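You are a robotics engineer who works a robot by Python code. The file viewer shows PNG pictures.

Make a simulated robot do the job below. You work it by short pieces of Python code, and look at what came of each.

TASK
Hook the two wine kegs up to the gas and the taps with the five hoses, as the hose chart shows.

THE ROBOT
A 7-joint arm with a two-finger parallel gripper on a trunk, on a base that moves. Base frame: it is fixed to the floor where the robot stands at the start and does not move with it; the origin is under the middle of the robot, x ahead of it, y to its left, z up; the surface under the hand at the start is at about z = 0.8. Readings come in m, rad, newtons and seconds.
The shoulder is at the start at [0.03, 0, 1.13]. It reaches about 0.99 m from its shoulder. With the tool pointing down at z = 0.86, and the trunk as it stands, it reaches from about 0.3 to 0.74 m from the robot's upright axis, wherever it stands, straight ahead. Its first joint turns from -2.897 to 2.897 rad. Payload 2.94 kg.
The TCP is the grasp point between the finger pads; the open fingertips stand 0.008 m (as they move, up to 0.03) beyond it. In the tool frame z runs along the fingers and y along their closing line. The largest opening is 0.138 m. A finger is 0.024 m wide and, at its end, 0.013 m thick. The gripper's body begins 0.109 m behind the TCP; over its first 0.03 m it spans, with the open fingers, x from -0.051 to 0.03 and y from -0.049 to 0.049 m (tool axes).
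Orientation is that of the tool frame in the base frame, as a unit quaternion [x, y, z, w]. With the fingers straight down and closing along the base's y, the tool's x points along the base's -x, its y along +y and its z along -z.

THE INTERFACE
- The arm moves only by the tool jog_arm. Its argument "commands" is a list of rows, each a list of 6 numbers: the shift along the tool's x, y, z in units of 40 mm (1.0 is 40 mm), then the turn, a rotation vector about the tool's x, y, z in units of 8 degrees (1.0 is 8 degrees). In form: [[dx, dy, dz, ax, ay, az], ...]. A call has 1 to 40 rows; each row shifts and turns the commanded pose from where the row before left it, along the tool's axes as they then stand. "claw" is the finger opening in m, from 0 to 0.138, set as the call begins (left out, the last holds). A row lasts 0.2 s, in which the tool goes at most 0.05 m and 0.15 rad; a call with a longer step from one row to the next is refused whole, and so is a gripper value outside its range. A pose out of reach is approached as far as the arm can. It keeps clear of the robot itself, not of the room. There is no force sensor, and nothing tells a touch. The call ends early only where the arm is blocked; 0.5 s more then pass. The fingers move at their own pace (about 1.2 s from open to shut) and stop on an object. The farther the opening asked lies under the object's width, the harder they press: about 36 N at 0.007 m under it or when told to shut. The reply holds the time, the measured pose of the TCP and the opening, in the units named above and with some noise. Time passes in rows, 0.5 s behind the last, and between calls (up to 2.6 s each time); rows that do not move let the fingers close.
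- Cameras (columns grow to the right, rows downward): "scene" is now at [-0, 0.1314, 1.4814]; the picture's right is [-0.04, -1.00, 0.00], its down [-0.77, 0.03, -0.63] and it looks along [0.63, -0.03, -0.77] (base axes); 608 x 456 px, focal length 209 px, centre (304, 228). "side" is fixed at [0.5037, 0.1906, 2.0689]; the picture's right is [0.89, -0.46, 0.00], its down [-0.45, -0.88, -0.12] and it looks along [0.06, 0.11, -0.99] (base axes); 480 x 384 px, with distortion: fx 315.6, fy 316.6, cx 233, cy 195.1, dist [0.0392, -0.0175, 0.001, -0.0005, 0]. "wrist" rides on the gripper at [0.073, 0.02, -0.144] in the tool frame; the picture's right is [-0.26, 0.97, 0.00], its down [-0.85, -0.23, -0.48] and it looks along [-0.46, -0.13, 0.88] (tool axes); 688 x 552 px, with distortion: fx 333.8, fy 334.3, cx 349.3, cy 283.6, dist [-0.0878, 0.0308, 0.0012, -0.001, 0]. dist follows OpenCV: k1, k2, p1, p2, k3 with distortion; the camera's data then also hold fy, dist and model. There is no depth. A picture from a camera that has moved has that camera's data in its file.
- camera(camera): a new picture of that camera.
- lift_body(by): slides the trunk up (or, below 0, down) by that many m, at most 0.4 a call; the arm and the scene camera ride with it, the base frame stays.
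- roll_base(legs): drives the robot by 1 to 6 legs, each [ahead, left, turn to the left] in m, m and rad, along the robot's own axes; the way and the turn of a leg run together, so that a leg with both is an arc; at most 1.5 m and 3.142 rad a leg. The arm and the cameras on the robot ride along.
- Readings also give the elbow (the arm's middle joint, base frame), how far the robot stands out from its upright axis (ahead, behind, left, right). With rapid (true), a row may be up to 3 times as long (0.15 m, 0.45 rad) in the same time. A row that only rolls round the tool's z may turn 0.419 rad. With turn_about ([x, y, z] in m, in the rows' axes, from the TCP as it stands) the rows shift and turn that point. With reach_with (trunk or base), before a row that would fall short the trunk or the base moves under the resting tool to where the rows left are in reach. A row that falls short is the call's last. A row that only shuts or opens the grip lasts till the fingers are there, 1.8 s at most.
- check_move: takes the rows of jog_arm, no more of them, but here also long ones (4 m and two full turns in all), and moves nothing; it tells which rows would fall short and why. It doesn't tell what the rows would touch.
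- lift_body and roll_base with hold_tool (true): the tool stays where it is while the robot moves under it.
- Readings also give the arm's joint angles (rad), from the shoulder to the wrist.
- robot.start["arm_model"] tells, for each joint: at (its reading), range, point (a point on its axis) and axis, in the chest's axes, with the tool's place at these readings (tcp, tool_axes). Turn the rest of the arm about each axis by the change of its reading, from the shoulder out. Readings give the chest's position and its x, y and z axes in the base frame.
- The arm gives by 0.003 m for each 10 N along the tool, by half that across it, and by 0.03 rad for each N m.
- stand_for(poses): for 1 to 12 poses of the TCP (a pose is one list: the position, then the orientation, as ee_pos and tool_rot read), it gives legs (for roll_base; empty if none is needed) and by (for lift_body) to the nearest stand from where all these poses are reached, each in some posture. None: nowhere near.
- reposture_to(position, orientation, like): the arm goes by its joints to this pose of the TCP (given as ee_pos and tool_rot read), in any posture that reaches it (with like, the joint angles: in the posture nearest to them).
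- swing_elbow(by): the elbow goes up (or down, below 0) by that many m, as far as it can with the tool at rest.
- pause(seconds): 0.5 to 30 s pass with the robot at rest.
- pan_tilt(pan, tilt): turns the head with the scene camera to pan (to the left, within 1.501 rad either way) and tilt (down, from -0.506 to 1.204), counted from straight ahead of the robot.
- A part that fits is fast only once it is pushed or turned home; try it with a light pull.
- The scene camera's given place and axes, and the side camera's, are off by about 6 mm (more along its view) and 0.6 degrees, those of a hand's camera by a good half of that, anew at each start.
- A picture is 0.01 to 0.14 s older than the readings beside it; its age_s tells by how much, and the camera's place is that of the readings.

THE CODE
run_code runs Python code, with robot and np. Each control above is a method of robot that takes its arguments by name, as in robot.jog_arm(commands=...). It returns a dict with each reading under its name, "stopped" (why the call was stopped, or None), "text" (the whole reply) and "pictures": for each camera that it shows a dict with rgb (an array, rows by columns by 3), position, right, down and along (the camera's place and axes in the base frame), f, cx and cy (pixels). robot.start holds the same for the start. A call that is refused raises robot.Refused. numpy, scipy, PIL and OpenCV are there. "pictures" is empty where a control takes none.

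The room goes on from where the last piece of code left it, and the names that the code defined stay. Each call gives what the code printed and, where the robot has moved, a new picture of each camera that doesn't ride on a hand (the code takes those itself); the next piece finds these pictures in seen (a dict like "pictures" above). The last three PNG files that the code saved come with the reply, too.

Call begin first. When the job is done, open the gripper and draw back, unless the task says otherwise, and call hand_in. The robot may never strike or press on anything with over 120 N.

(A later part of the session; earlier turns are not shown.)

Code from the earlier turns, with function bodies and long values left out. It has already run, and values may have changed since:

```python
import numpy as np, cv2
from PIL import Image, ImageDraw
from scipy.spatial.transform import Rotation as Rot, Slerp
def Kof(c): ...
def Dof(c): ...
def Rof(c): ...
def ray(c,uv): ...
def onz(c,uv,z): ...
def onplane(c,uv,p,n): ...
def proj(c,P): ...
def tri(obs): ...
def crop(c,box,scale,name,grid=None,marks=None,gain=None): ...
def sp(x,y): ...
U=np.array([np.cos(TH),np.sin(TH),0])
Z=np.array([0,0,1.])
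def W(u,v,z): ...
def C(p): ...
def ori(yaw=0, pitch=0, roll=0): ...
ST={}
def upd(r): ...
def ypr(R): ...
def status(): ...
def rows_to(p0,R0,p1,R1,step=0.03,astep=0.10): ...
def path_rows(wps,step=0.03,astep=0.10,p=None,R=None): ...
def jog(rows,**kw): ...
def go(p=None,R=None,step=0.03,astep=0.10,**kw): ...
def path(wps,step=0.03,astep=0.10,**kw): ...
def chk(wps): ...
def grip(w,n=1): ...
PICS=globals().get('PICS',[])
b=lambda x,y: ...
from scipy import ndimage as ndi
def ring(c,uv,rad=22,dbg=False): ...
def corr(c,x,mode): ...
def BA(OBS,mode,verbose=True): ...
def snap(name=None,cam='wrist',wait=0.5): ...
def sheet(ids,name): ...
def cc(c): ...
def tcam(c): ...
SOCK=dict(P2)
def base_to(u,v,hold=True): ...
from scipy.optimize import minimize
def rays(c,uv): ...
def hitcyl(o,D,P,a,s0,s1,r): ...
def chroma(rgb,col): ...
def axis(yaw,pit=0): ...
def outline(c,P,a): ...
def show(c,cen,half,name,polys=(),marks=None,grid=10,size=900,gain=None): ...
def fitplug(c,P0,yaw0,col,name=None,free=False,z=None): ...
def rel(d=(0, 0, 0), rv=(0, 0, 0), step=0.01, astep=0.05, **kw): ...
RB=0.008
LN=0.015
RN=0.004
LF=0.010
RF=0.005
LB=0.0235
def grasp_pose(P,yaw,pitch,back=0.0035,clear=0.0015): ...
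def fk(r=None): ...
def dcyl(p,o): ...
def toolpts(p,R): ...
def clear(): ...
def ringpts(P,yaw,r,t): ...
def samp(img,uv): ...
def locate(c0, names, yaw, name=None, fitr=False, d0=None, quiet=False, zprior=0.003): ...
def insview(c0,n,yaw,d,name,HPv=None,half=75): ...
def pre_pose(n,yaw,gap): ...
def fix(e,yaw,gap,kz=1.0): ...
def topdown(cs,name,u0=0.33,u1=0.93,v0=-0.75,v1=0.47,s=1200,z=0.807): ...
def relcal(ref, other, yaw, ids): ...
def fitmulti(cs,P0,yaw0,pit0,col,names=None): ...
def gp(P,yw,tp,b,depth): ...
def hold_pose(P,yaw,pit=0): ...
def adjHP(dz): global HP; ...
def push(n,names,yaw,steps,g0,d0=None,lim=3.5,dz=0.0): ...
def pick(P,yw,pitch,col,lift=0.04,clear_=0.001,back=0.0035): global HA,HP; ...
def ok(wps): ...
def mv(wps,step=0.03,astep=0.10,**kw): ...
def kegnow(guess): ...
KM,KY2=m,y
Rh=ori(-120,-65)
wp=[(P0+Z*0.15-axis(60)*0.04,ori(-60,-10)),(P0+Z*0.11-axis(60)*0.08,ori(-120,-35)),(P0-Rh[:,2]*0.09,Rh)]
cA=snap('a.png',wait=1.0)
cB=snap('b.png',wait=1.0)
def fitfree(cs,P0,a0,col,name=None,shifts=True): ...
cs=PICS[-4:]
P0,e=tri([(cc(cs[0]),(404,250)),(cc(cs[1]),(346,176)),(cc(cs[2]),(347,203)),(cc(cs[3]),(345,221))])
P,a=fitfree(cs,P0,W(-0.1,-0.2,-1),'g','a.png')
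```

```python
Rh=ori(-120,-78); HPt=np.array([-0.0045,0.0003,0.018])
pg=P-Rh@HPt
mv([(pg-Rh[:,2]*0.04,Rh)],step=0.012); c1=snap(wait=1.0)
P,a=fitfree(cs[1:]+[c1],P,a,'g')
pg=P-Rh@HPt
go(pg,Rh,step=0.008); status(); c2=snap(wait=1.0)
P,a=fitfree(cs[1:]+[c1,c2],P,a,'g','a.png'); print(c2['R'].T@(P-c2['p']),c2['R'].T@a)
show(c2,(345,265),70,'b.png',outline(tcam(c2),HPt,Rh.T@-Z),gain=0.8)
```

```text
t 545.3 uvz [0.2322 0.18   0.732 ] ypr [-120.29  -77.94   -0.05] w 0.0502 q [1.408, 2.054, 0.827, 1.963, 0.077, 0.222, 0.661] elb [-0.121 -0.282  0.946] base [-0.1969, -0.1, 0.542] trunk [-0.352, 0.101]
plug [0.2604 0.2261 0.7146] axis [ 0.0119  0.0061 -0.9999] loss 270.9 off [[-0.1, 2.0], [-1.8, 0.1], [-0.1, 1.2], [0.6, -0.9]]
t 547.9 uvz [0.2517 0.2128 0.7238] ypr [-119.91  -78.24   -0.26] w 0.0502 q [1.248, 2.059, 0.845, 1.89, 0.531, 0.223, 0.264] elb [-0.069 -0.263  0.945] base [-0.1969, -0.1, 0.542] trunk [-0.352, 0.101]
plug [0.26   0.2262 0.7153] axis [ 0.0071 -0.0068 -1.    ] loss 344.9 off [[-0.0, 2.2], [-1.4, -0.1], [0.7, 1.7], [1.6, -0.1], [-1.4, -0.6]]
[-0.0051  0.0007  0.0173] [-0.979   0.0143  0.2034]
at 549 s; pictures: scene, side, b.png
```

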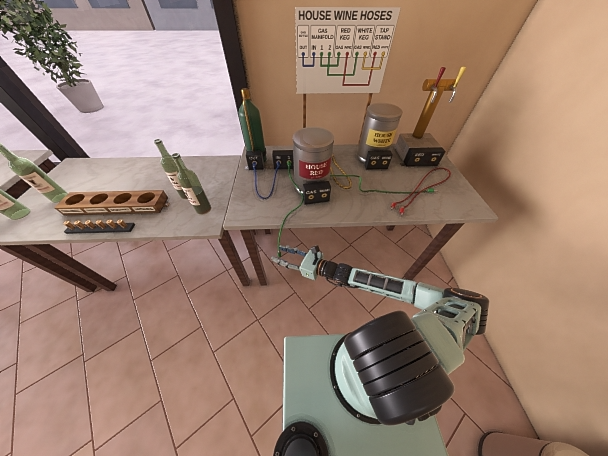

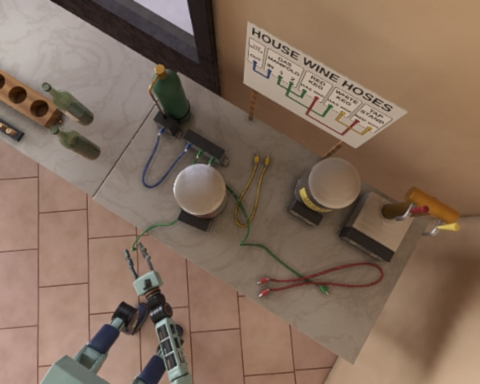

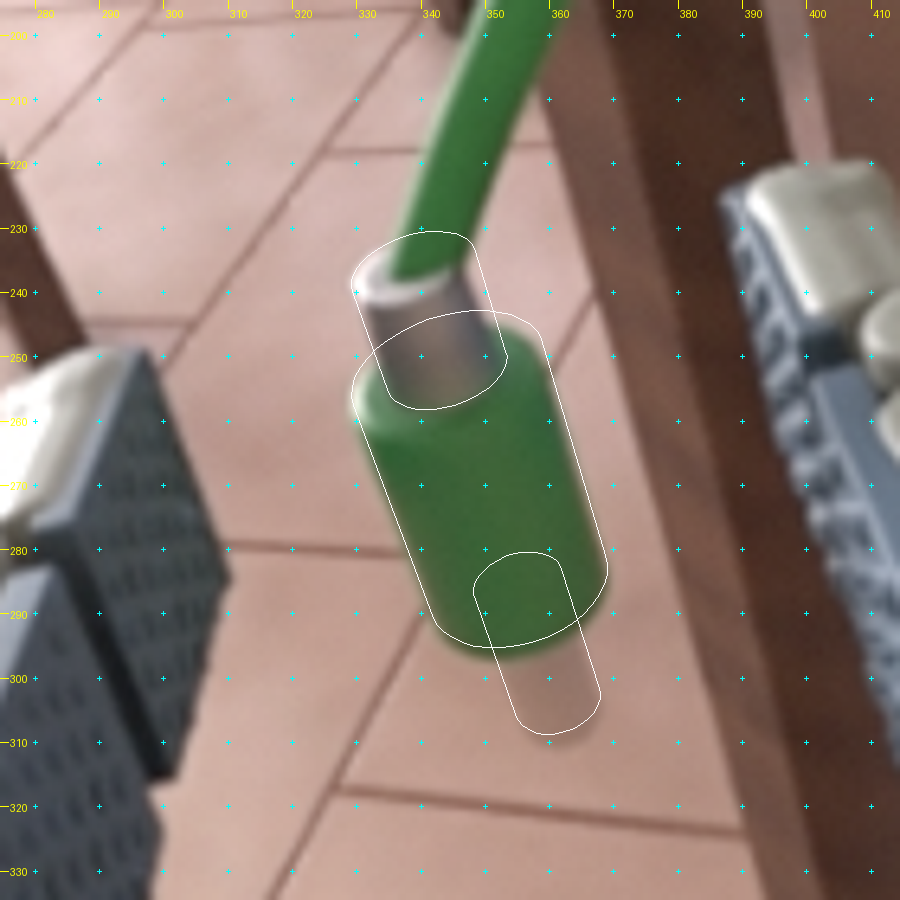

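```python
grip(0.026,2); grip(0.0,2); status()
HP=np.array([-0.0052,0.0003,0.0175]); HA=np.array([-0.979,0,0.2036])
c=snap(); show(c,(345,265),70,'b.png',outline(tcam(c),HP,HA),gain=0.8)
wp=[hold_pose(W(0.25,0.215,0.78),-120,-75),hold_pose(W(0.245,0.18,0.85),-120,-40),hold_pose(W(0.255,0.13,0.86),-115,-10)]
mv(wp,step=0.015)
c=snap('a.png')
```

```text
t 551.2 uvz [0.2516 0.2127 0.7241] ypr [-119.83  -78.41    0.02] w 0.0156 q [1.251, 2.063, 0.845, 1.89, 0.525, 0.225, 0.26] elb [-0.074 -0.264  0.941] base [-0.1969, -0.1, 0.542] trunk [-0.352, 0.101]
t 555.7 uvz [0.2573 0.1346 0.8769] ypr [-115.09    1.79    0.06] w 0.0156 q [0.565, 1.038, 1.178, 1.908, 2.005, -1.103, -0.026] elb [ 0.095 -0.124  1.307] base [-0.1969, -0.1, 0.544] trunk [-0.352, 0.101]
at 556 s; pictures: scene, side, b.png, a.png
```

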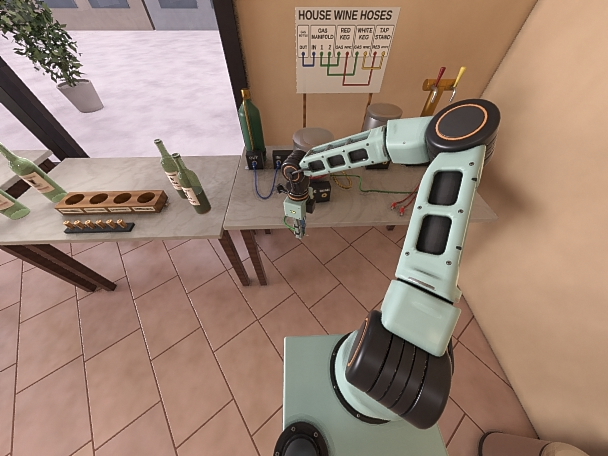

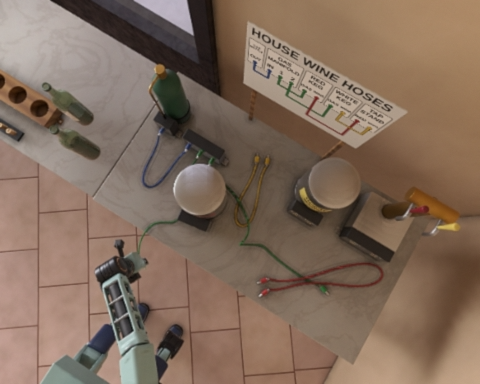

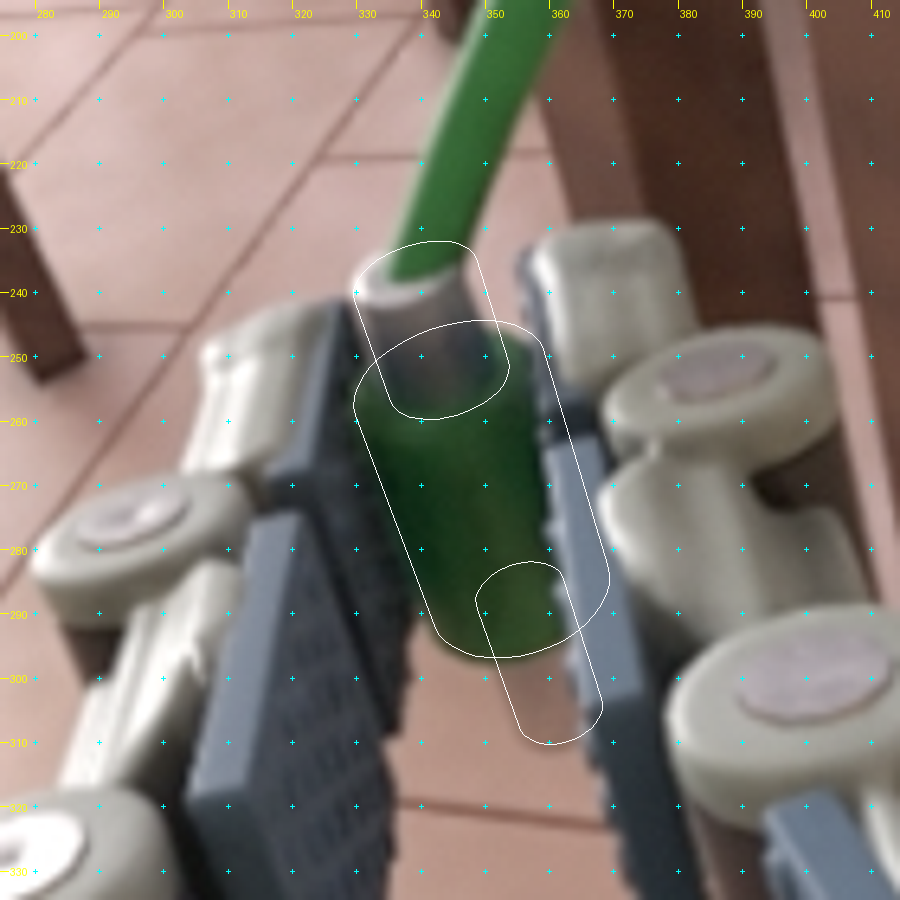

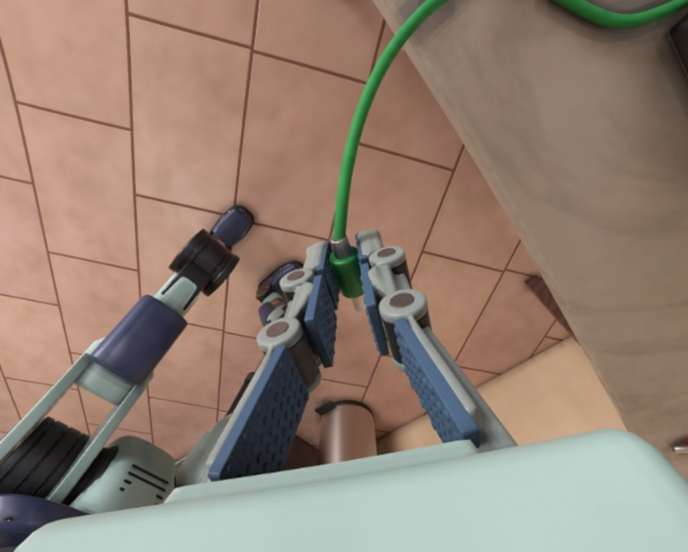

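```python
for n,k in [('RW',-1),('RG',1)]: SOCK[n]=KM+axis(KY2+90)*0.030*k
mv([hold_pose(W(0.29,0.08,0.855),-80,-3),hold_pose(W(0.35,0.06,0.85),-35,0),hold_pose(W(0.40,0.066,0.848),KY2,0)],step=0.015)
base_to(-0.10,0.03)
p,R=pre_pose('RG',KY2,0.014); mv([(p,R)],step=0.01)
NM=['RG','RW']
c=snap('c.png'); d=locate(c,NM,KY2); e=insview(c,'RG',KY2,d,'a.png')
```

```text
t 561.1 uvz [0.3921 0.0648 0.8621] ypr [ 7.97 11.88  0.09] w 0.0156 q [0.689, 1.255, 1.255, 1.67, 1.719, -1.087, -2.354] elb [ 0.096 -0.177  1.235] base [-0.1969, -0.1, 0.542] trunk [-0.352, 0.101]
t 564.2 uvz [0.3937 0.0642 0.8626] ypr [ 7.82 11.51  0.11] w 0.0156 q [0.902, 1.15, 1.297, 2.114, 1.63, -1.023, -2.105] elb [ 0.159 -0.211  1.271] base [-0.1022, -0.0251, 0.541] trunk [-0.351, 0.102]
base uv [-0.1     0.0327  0.    ] [0.519, 0.283, 0.283, 0.314]
t 565.3 uvz [0.4174 0.0697 0.8635] ypr [ 7.83 11.76  0.14] w 0.0156 q [0.85, 1.164, 1.285, 2.032, 1.648, -1.031, -2.14] elb [ 0.174 -0.2    1.266] base [-0.1022, -0.0251, 0.541] trunk [-0.351, 0.102]
  clear redkeg forearm 0.103 wrist 0.081 hand 0.063
locate d(uvz mm) [-0.02 -0.46 -0.  ] r 0.01210 n {'RG': 38, 'RW': 7} rms 0.36
socket - tip (ahead,left,up) mm [16.04  0.01 -1.04] plug yaw 7.83 pitch 0.02
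at 566 s; pictures: scene, side, c.png, a.png
```

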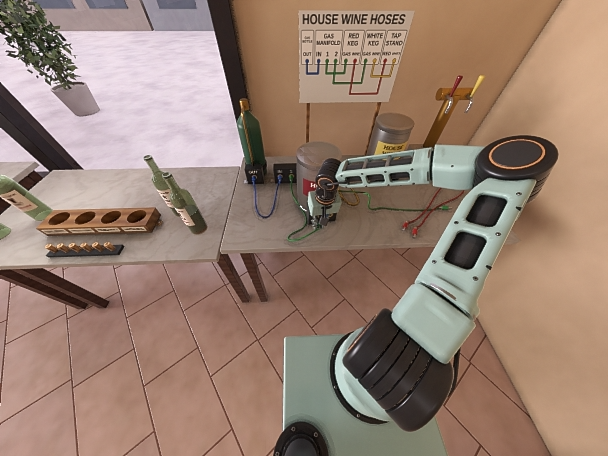

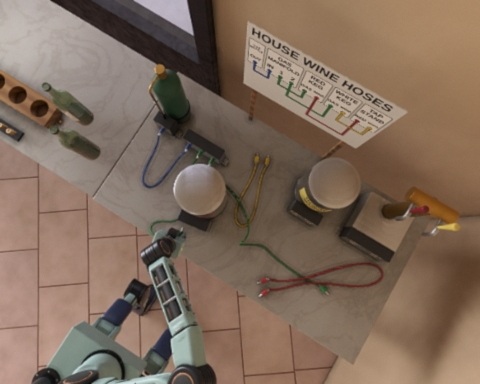

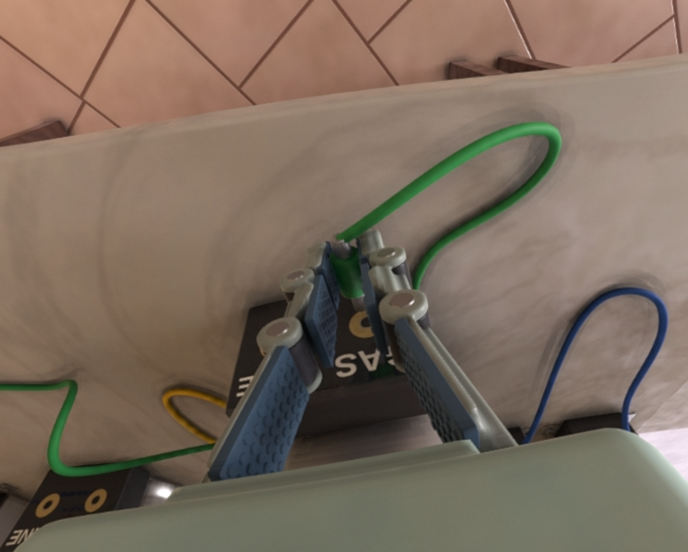

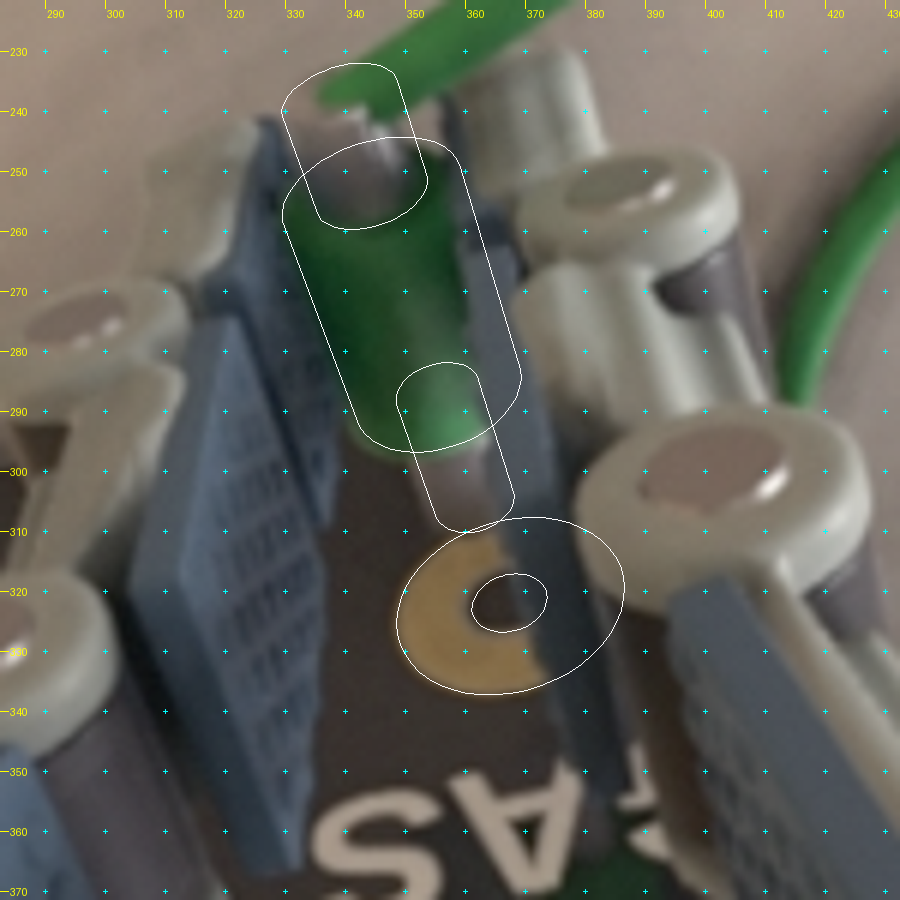

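```python
FM=np.zeros((552,688),np.uint8)
for poly in ([(324,236),(302,244),(298,264),(276,273),(276,313),(252,323),(252,352),(200,480),(287,480),(311,400),(326,382),(339,370),(342,290),(336,238)],
             [(352,226),(385,224),(389,243),(410,248),(414,286),(434,296),(436,335),(524,449),(438,447),(396,377),(374,359),(358,300)],
             [(326,225),(360,225),(372,314),(348,316),(338,296)],[(0,515),(170,484),(470,436),(630,424),(688,470),(688,552),(0,552)]):
    cv2.fillPoly(FM,[np.array(poly,np.int32)],1)
FACE={}
def dog(rgb):
    L=np.log(rgb.astype(float)[...,:2].mean(2)+12); return L
def mkface(key,c0,names,yaw,half):
    d=locate(c0,names,yaw); m=np.mean([SOCK[n] for n in names],0)
    a,b=np.meshgrid(np.arange(-half,half,0.0005),np.arange(-0.022,0.038,0.0005))
    G=a[...,None]*axis(yaw+90)+b[...,None]*Z
    uv=proj(cc(c0),(m+d+G).reshape(-1,3)).reshape(a.shape+(2,))
    FACE[key]=(names,G,samp(dog(c0['rgb']),uv))
def hp(T,w):
    g=lambda x,s:ndi.gaussian_filter(x*w,s)/(ndi.gaussian_filter(w,s)+1e-6)
    return (g(T,1.5)-g(T,8))
def track(c0,key,d0=None,zprior=0.004):
    names,G,T=FACE[key]; c=cc(c0); m=np.mean([SOCK[n] for n in names],0); L=dog(c['rgb']); d=np.zeros(3) if d0 is None else np.array(d0,float)
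    Rc=Rof(c); Dd=Dof(c)
    def pr(P):
        Q=(P-c['position'])@Rc; x=Q[...,0]/Q[...,2]; y=Q[...,1]/Q[...,2]; r2=x*x+y*y; f=1+Dd[0]*r2+Dd[1]*r2*r2
        return np.stack([c['f']*(x*f+2*Dd[2]*x*y+Dd[3]*(r2+2*x*x))+c['cx'],c['fy']*(y*f+Dd[2]*(r2+2*y*y)+2*Dd[3]*x*y)+c['cy']],-1)
    for it in range(2):
        uv=pr(m+d+G); w=((samp(FM.astype(float),uv)<0.01)&(uv[...,0]>2)&(uv[...,0]<685)); w=ndi.binary_erosion(w,iterations=2).astype(float)
        Th=hp(T,w)*w; Th/=np.linalg.norm(Th)
        def f(x):
            I=hp(samp(L,pr(m+d+x*1e-3+G)),w)*w; return -(I*Th).sum()/np.linalg.norm(I)+0.002*((d[2]+x[2]*1e-3)/zprior)**2
        r=minimize(f,np.zeros(3),method='Nelder-Mead',options=dict(initial_simplex=np.r_[np.zeros((1,3)),np.eye(3)*(1.2 if it==0 else 0.5)],xatol=0.02,fatol=1e-5))
        d=d+r.x*1e-3
    return d,-r.fun
ref=[k for k in PICS if abs(C(k['p'])[0]-0.4625)<0.003 and abs(C(k['p'])[1]-0.0453)<0.003][-1]
mkface('red',ref,['RG','RW'],KY2,0.056)
d,s=track(c,'red'); print(C(d)*1e3,s); e=insview(c,'RG',KY2,d,None)
def push2(n,key,yaw,steps,g0,lim=3.5,dz=0.0):
    global DD
    cmd=g0
    for s in steps:
        rel((axis(yaw)+Z*dz)*s*1e-3,step=0.002); cmd-=s
        c=snap(); DD,sc=track(c,key,DD); print('cmd %.1f'%cmd,C(ST['p']),ypr(ST['R']).round(2),'d',(C(DD)*1e3).round(1),'%.2f'%sc,end=' '); e=insview(c,n,yaw,DD,'b.png')
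        if e[0]*1e3-cmd>lim: break
    return c,e,cmd
HP=HP+np.array([-0.0005,-0.0005,0])
e=insview(c,'RG',KY2,d,None); fix(e,KY2,0.003); status()
c=snap(); DD,s=track(c,'red'); print(C(DD)*1e3,s); e=insview(c,'RG',KY2,DD,'a.png')
```

```text
locate d(uvz mm) [ 0.16 -0.06 -0.6 ] r 0.01210 n {'RG': 72, 'RW': 72} rms 0.07
[ 0.065  -0.597  -0.1513] 0.9931921911510955
socket - tip (ahead,left,up) mm [16.1  -0.13 -1.19] plug yaw 7.83 pitch 0.02
socket - tip (ahead,left,up) mm [15.61  0.37 -1.29] plug yaw 7.83 pitch 0.02
t 566.6 uvz [0.4306 0.0715 0.8622] ypr [ 7.71 11.62  0.09] w 0.0156 q [0.826, 1.176, 1.274, 1.983, 1.658, -1.035, -2.166] elb [ 0.179 -0.196  1.261] base [-0.1022, -0.0251, 0.541] trunk [-0.351, 0.102]
[ 0.4175 -0.9051 -0.6595] 0.9846462746477639
socket - tip (ahead,left,up) mm [2.73 0.57 0.2 ] plug yaw 7.83 pitch 0.02
at 567 s; pictures: scene, side, a.png
```

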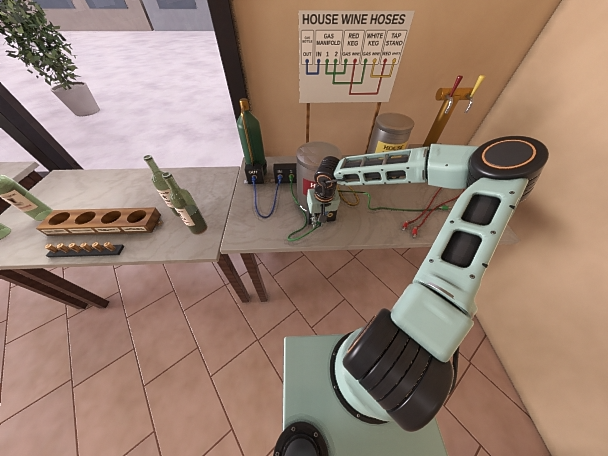

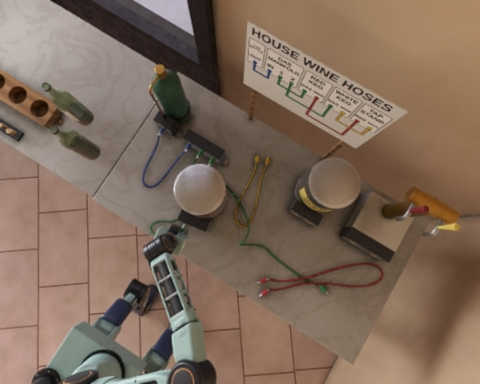

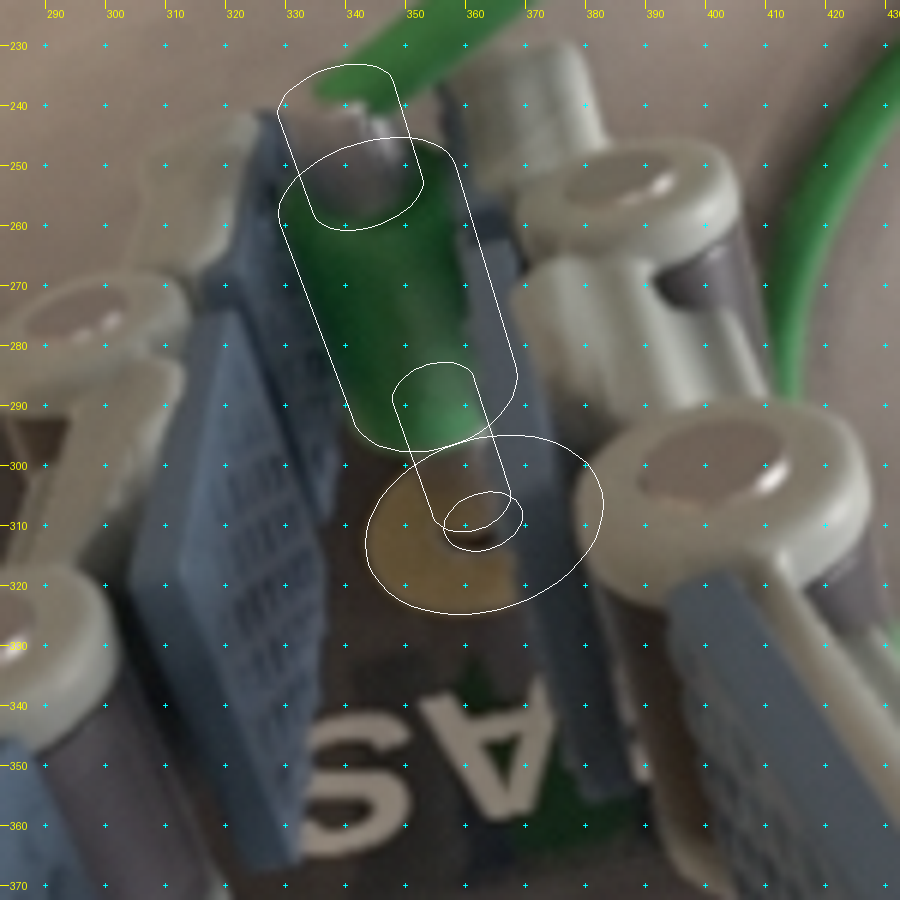

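```python
rel(axis(KY2+90)*e[1]*0.7)
c,e,cmd=push2('RG','red',KY2,[5,4,3],e[0]*1e3)
```

```text
cmd -2.3 [0.4358 0.0728 0.8629] [ 7.83 11.76  0.14] d [ 1.4 -0.4  0.8] 0.99 socket - tip (ahead,left,up) mm [-1.71 -0.4   0.34] plug yaw 7.83 pitch 0.02
cmd -6.3 [0.436  0.0726 0.863 ] [ 7.94 11.29  0.18] d [ 1.5 -0.5  0.7] 0.99 socket - tip (ahead,left,up) mm [-1.69 -0.29  0.47] plug yaw 7.94 pitch -0.46
at 570 s; pictures: scene, side, b.png
```

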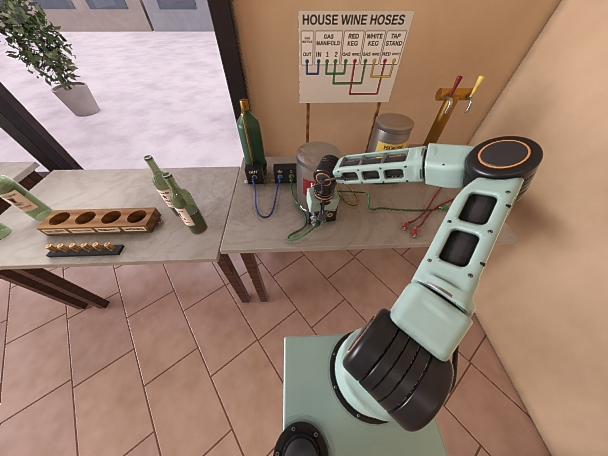

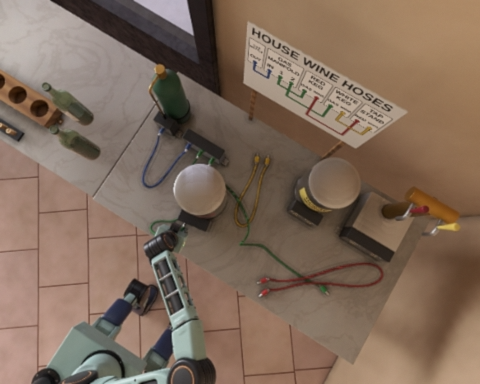

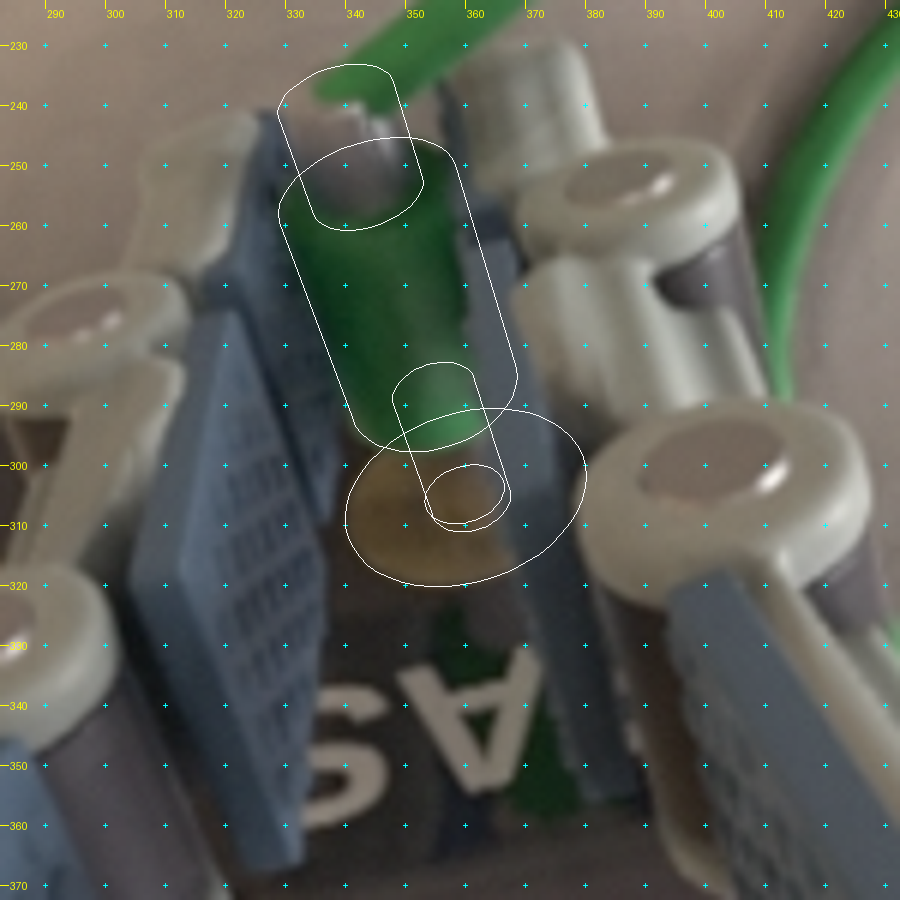

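```python
rel(-axis(KY2)*0.008,step=0.003); rel(-Z*0.0015-axis(KY2+90)*0.0002)
c=snap(); DD,s=track(c,'red',DD); e=insview(c,'RG',KY2,DD,'a.png')
c,e,cmd=push2('RG','red',KY2,[2,2,2,2,2],e[0]*1e3,lim=2.8)
```

```text
socket - tip (ahead,left,up) mm [1.59 0.39 2.6 ] plug yaw 7.82 pitch -0.13
cmd -0.4 [0.4341 0.0723 0.8602] [ 7.82 11.62  0.07] d [0.9 0.4 0.3] 0.98 socket - tip (ahead,left,up) mm [-0.3   0.81  2.7 ] plug yaw 7.82 pitch -0.13
cmd -2.4 [0.4364 0.0729 0.8592] [ 7.82 11.62  0.07] d [ 0.7  0.  -0.7] 0.99 socket - tip (ahead,left,up) mm [-2.98  0.2   2.7 ] plug yaw 7.82 pitch -0.13
cmd -4.4 [0.4371 0.0722 0.8598] [ 7.83 11.4   0.15] d [ 0.4 -0.6 -0.1] 0.99 socket - tip (ahead,left,up) mm [-3.87  0.36  2.78] plug yaw 7.83 pitch -0.34
cmd -6.4 [0.4403 0.0735 0.8594] [ 7.83 11.4   0.15] d [ 1.3  0.4 -0. ] 0.99 socket - tip (ahead,left,up) mm [-6.18  0.35  3.28] plug yaw 7.83 pitch -0.34
cmd -8.4 [0.4402 0.074  0.8583] [ 7.83 11.4   0.15] d [ 0.2  0.7 -1. ] 0.99 socket - tip (ahead,left,up) mm [-7.15  0.37  3.35] plug yaw 7.83 pitch -0.34
at 577 s; pictures: scene, side, a.png, b.png
```

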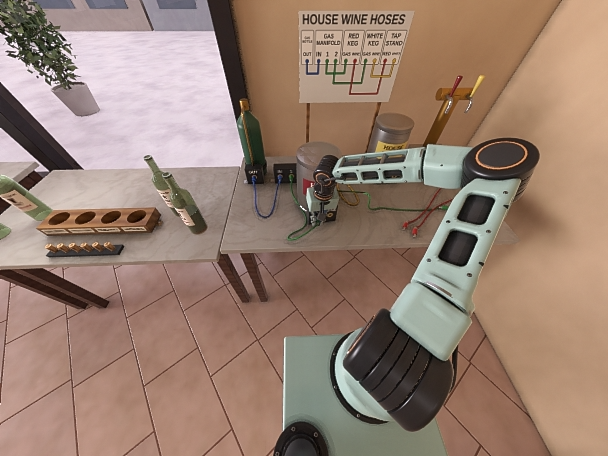

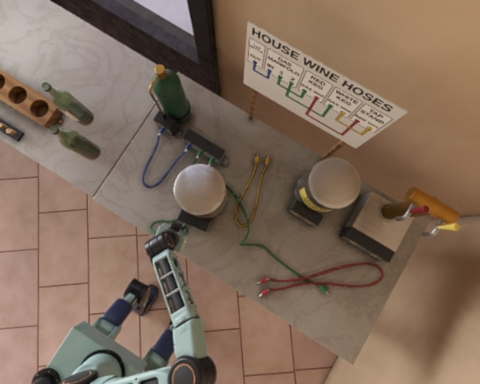

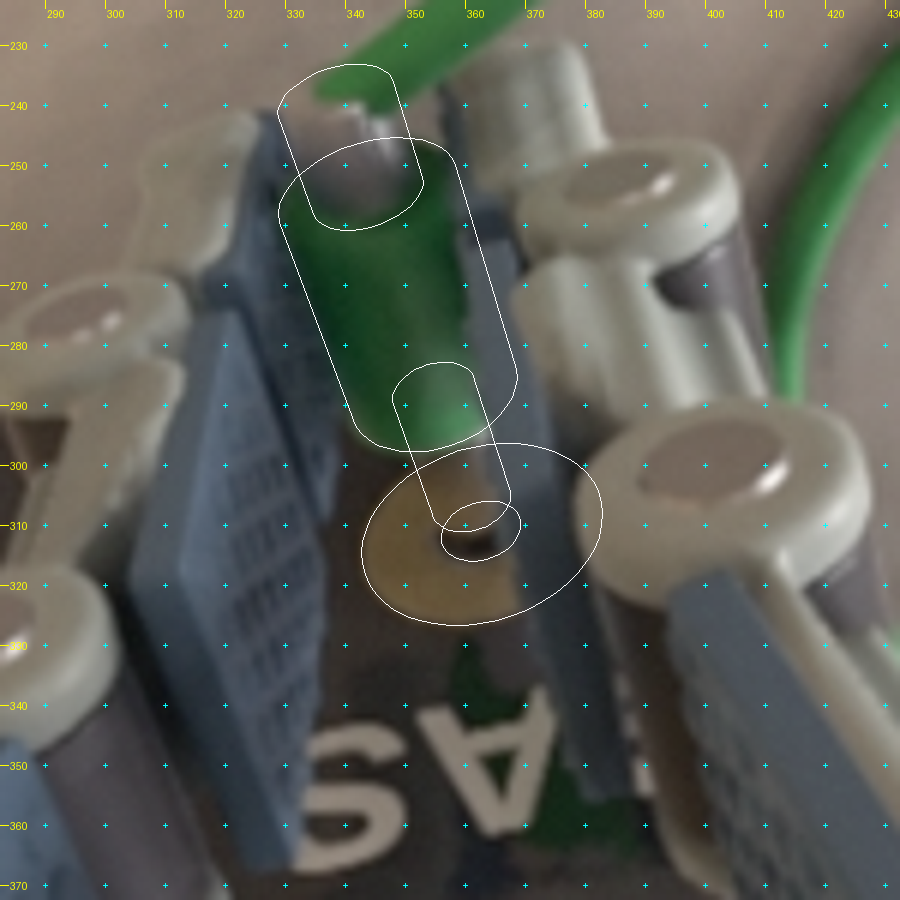

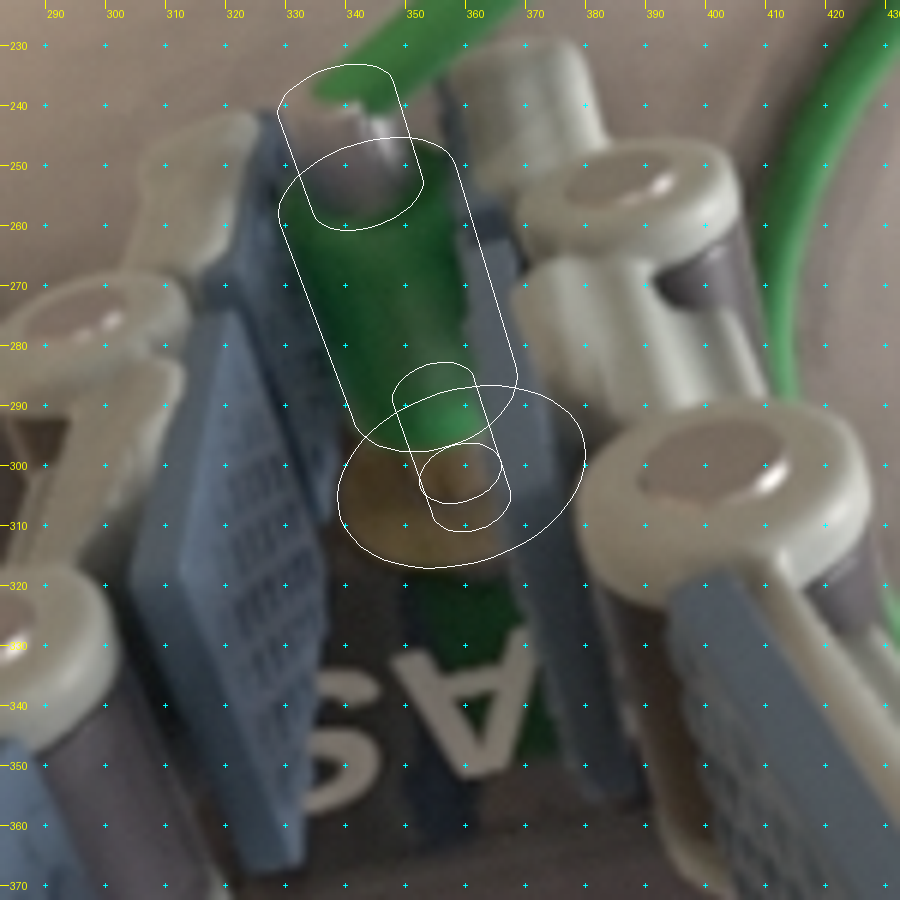

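```python
rel(-Z*0.0005)
c,e,cmd=push2('RG','red',KY2,[3,3,3,2,2,2,1.5,1.5],cmd,lim=9.5,dz=-0.1)
```

```text
cmd -11.4 [0.4441 0.0733 0.8586] [ 7.83 11.55  0.22] d [ 0.4 -0.5 -0.7] 0.99 socket - tip (ahead,left,up) mm [-10.97   0.35   3.3 ] plug yaw 7.83 pitch -0.20
cmd -14.4 [0.4449 0.0738 0.8592] [ 7.81 11.47  0.01] d [ 0.2 -0.1  0.1] 0.99 socket - tip (ahead,left,up) mm [-11.95   0.46   3.52] plug yaw 7.81 pitch -0.28
cmd -17.4 [0.4471 0.0741 0.8588] [ 7.81 11.36  0.04] d [ 1.2  0.1 -0.4] 0.99 socket - tip (ahead,left,up) mm [-13.15   0.45   3.55] plug yaw 7.82 pitch -0.38
cmd -19.4 [0.4485 0.0736 0.8568] [ 7.92 11.36  0.03] d [-0.4 -0.8 -2.3] 0.99 socket - tip (ahead,left,up) mm [-16.18   0.44   3.6 ] plug yaw 7.92 pitch -0.39
cmd -21.4 [0.4506 0.0748 0.8581] [ 7.92 11.36  0.03] d [ 0.1  0.2 -1.1] 0.99 socket - tip (ahead,left,up) mm [-17.7    0.41   3.55] plug yaw 7.92 pitch -0.39
cmd -23.4 [0.4506 0.0748 0.8581] [ 7.92 11.36  0.03] d [ 0.1  0.2 -1.1] 0.99 socket - tip (ahead,left,up) mm [-17.71   0.4    3.52] plug yaw 7.92 pitch -0.39
cmd -24.9 [0.4506 0.0749 0.8582] [ 7.93 11.25  0.07] d [ 0.2  0.2 -1.1] 0.99 socket - tip (ahead,left,up) mm [-17.7    0.36   3.49] plug yaw 7.93 pitch -0.49
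cmd -26.4 [0.4507 0.0748 0.8582] [ 7.82 11.26  0.08] d [ 0.1  0.1 -1.1] 0.99 socket - tip (ahead,left,up) mm [-17.87   0.41   3.5 ] plug yaw 7.82 pitch -0.49
at 586 s; pictures: scene, side, b.png
```

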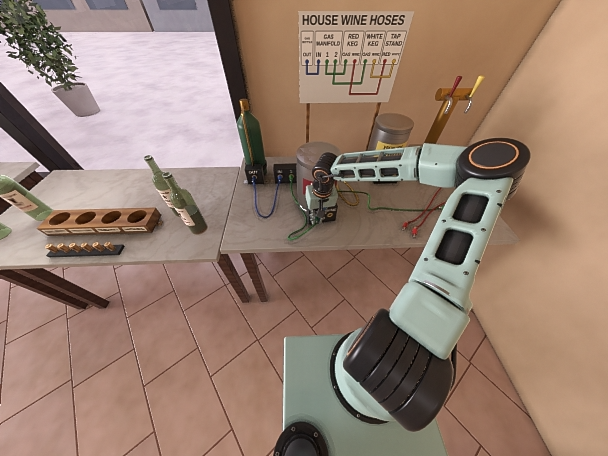

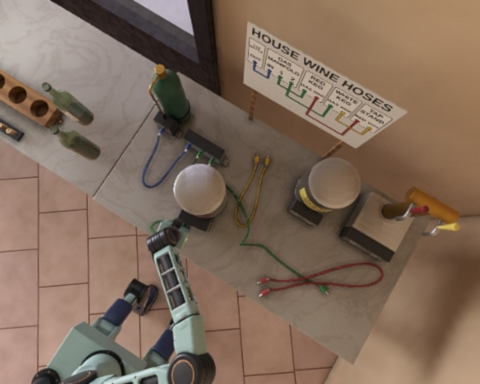

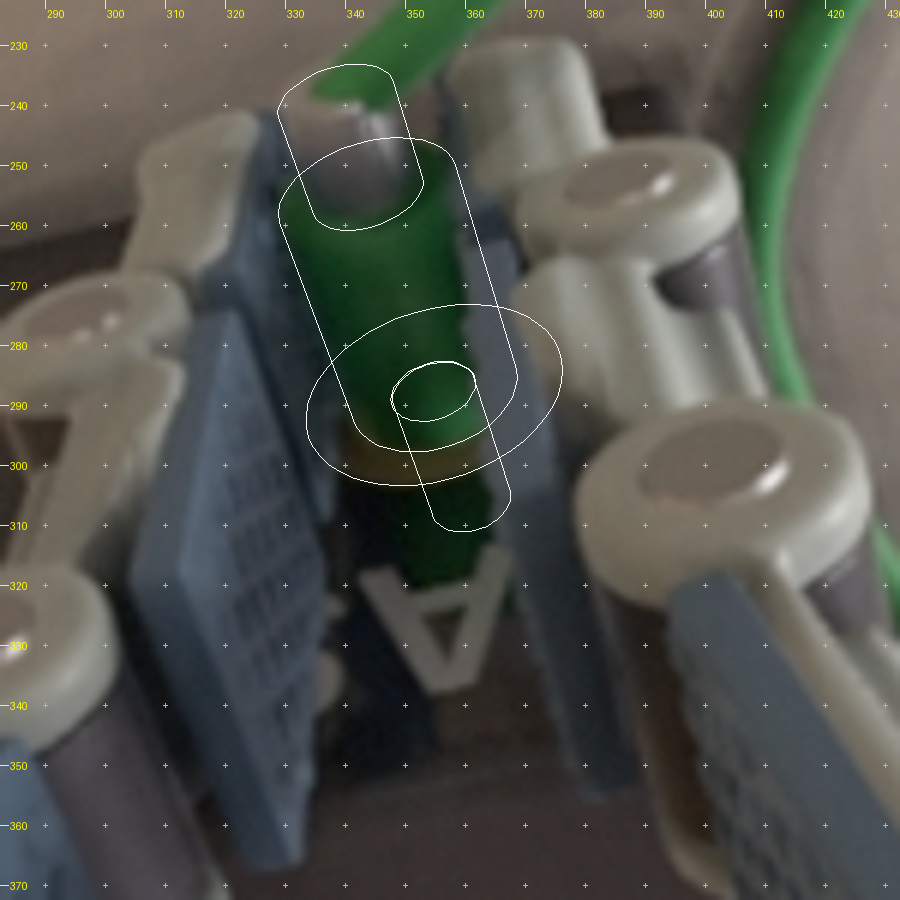

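```python
c,e,cmd=push2('RG','red',KY2,[-7.5,-3.5],cmd,lim=20,dz=-0.1)
rel(axis(KY2)*0.0035,step=0.002)
grip(0.030,2)
rel(Z*0.055-axis(KY2)*0.012,step=0.012); status()
c=snap('c.png'); show(c,proj(cc(c),SOCK['RG']-U*0.02),70,'a.png',gain=0.8)
mv([(W(0.40,0.0,0.98),ori(0,10)),(W(0.40,-0.20,1.05),ori(0,5))],claw=0.138)
r=robot.reposture_to(position=[float(x) for x in ST['p']],orientation=[float(x) for x in Rot.from_matrix(ST['R']).as_quat()],like=[1.1,0.7,1.0,1.6,-0.7,1.2,0.1]); upd(r); status()
```

```text
cmd -18.9 [0.4506 0.0748 0.858 ] [ 7.7  11.58 -0.02] d [-0.2  0.1 -0.9] 0.99 socket - tip (ahead,left,up) mm [-18.11   0.56   3.67] plug yaw 7.70 pitch -0.17
cmd -15.4 [0.4505 0.0748 0.8579] [ 7.86 11.88  0.1 ] d [ 0.1  0.2 -1.1] 0.99 socket - tip (ahead,left,up) mm [-17.8    0.4    3.42] plug yaw 7.86 pitch 0.13
t 591.4 uvz [0.4404 0.0721 0.9131] ypr [ 7.72 11.66  0.19] w 0.0301 q [0.846, 1.117, 1.37, 1.943, 1.773, -1.107, -2.241] elb [ 0.171 -0.194  1.282] base [-0.1022, -0.0251, 0.541] trunk [-0.351, 0.102]
t 594.8 uvz [ 0.3991 -0.1999  1.0528] ypr [0.19 4.96 0.24] w 0.1381 q [1.347, 1.056, 1.595, 1.634, 2.065, -1.475, -2.868] elb [ 0.03  -0.269  1.312] base [-0.1022, -0.0251, 0.541] trunk [-0.351, 0.102]
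t 599.2 uvz [ 0.3985 -0.199   1.0531] ypr [0.31 4.88 0.38] w 0.1381 q [1.203, 0.62, 1.052, 1.628, -0.552, 1.145, -0.058] elb [ 0.036 -0.168  1.414] base [-0.1022, -0.0251, 0.541] trunk [-0.351, 0.102]
at 599 s; pictures: scene, side, b.png, c.png, a.png
```

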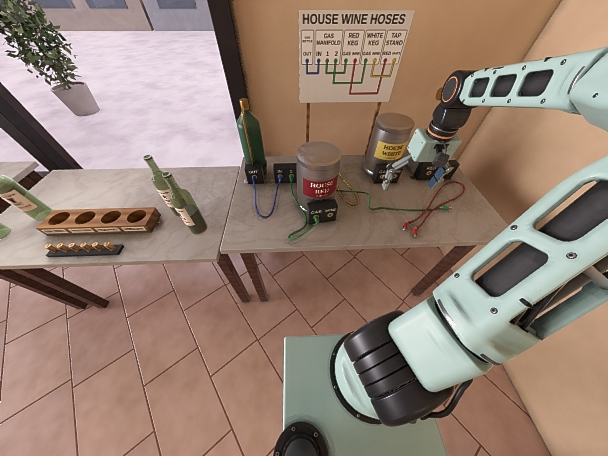

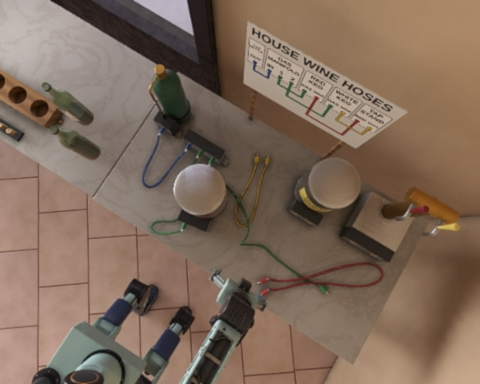

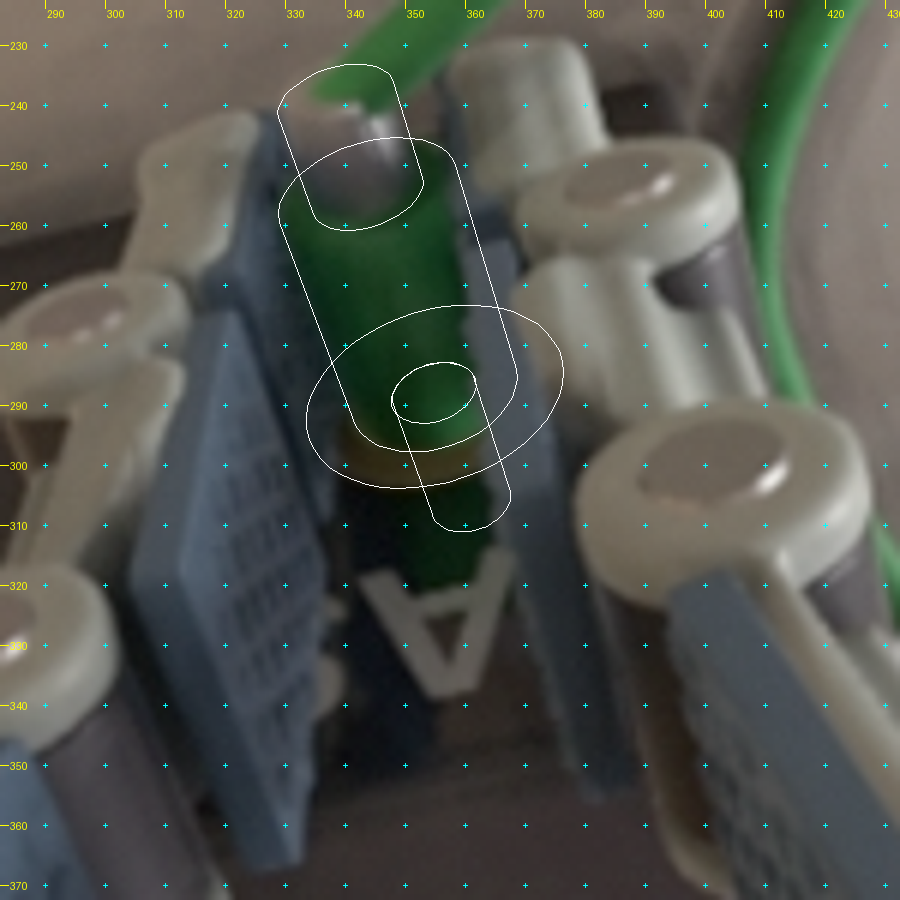

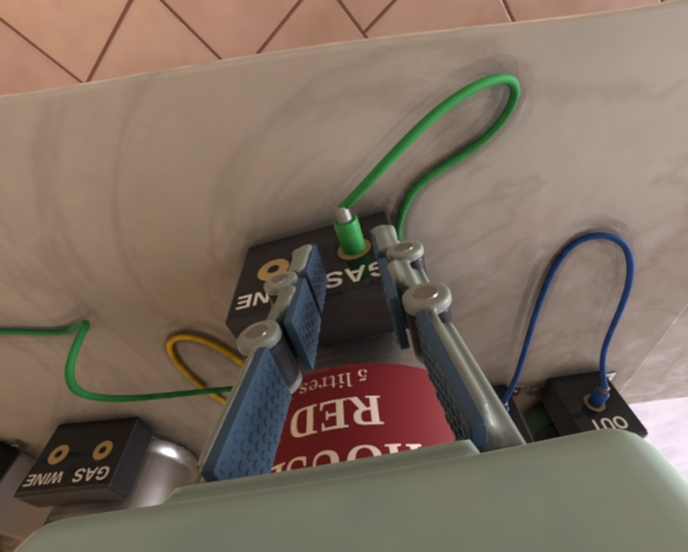

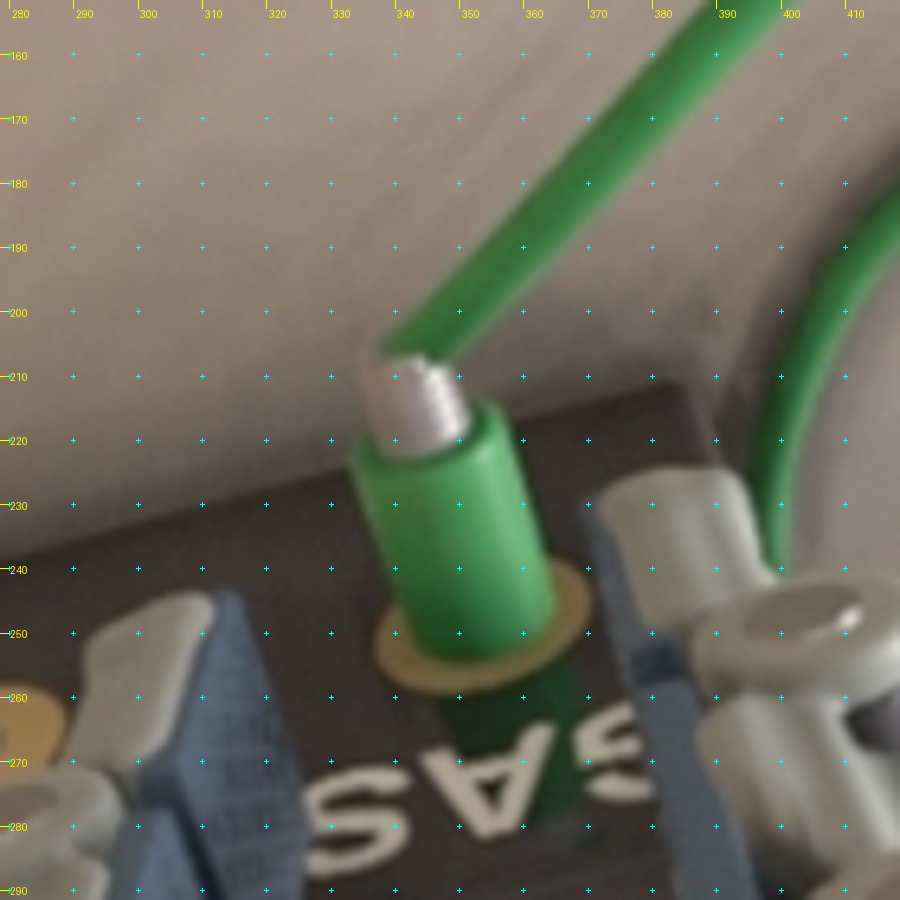

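```python
mv([(W(0.48,-0.30,1.08),ori(0,0))])
base_to(0.07,-0.24)
c=snap('c.png'); topdown([c],'b.png',u0=0.30,u1=0.92,v1=0.10,s=1600)
mv([(W(0.62,-0.30,0.91),ori(0,25))]); cW=snap()
mv([(W(0.62,-0.42,0.93),ori(0,25)),(W(0.63,-0.555,0.91),ori(0,25))]); cT=snap()
mv([(W(0.65,-0.55,0.92),ori(-15,5))]); cT2=snap()
mv([(W(0.61,-0.52,0.89),ori(-10,40))]); cT3=snap()
sheet([cW['id'],cT['id'],cT2['id'],cT3['id']],'a.png')
```

```text
t 600.6 uvz [ 0.4808 -0.2986  1.0814] ypr [-0.1  -0.19  0.17] w 0.1381 q [0.848, 0.951, 0.867, 0.815, -0.668, 1.588, -0.274] elb [ 0.151 -0.186  1.322] base [-0.1022, -0.0251, 0.541] trunk [-0.351, 0.102]
t 607.5 uvz [ 0.48   -0.3002  1.0813] ypr [-0.1   0.08 -0.14] w 0.1381 q [1.321, 0.208, 1.311, 1.995, -0.227, 1.105, 0.075] elb [ 0.152 -0.314  1.482] base [0.1908, -0.1674, 0.542] trunk [-0.351, 0.103]
base uv [ 0.0735 -0.2429  0.    ] [0.461, 0.283, 0.283, 0.283]
t 610.0 uvz [ 0.6198 -0.3017  0.9106] ypr [ 0.05 24.72 -0.11] w 0.1381 q [0.593, 0.543, 0.55, 2.103, -0.991, 0.234, 0.749] elb [ 0.283 -0.35   1.426] base [0.1908, -0.1674, 0.542] trunk [-0.351, 0.103]
t 612.7 uvz [ 0.6289 -0.5538  0.9075] ypr [ 0.19 24.9   0.54] w 0.1381 q [1.267, 0.922, 0.918, 1.703, -0.827, 0.539, -0.059] elb [ 0.211 -0.519  1.334] base [0.1908, -0.1674, 0.542] trunk [-0.351, 0.103]
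t 614.6 uvz [ 0.6492 -0.5505  0.9209] ypr [-14.85   5.01   0.18] w 0.1381 q [0.949, 0.99, 0.806, 1.286, -0.733, 1.072, 0.159] elb [ 0.298 -0.486  1.31 ] base [0.1907, -0.1674, 0.542] trunk [-0.351, 0.103]
t 616.9 uvz [ 0.6091 -0.5186  0.8922] ypr [-10.02  39.86  -0.21] w 0.1381 q [0.71, 0.628, 0.112, 2.082, -0.878, -0.305, 0.45] elb [ 0.283 -0.398  1.401] base [0.1908, -0.1675, 0.542] trunk [-0.351, 0.103]
at 617 s; pictures: scene, side, c.png, b.png, a.png
```

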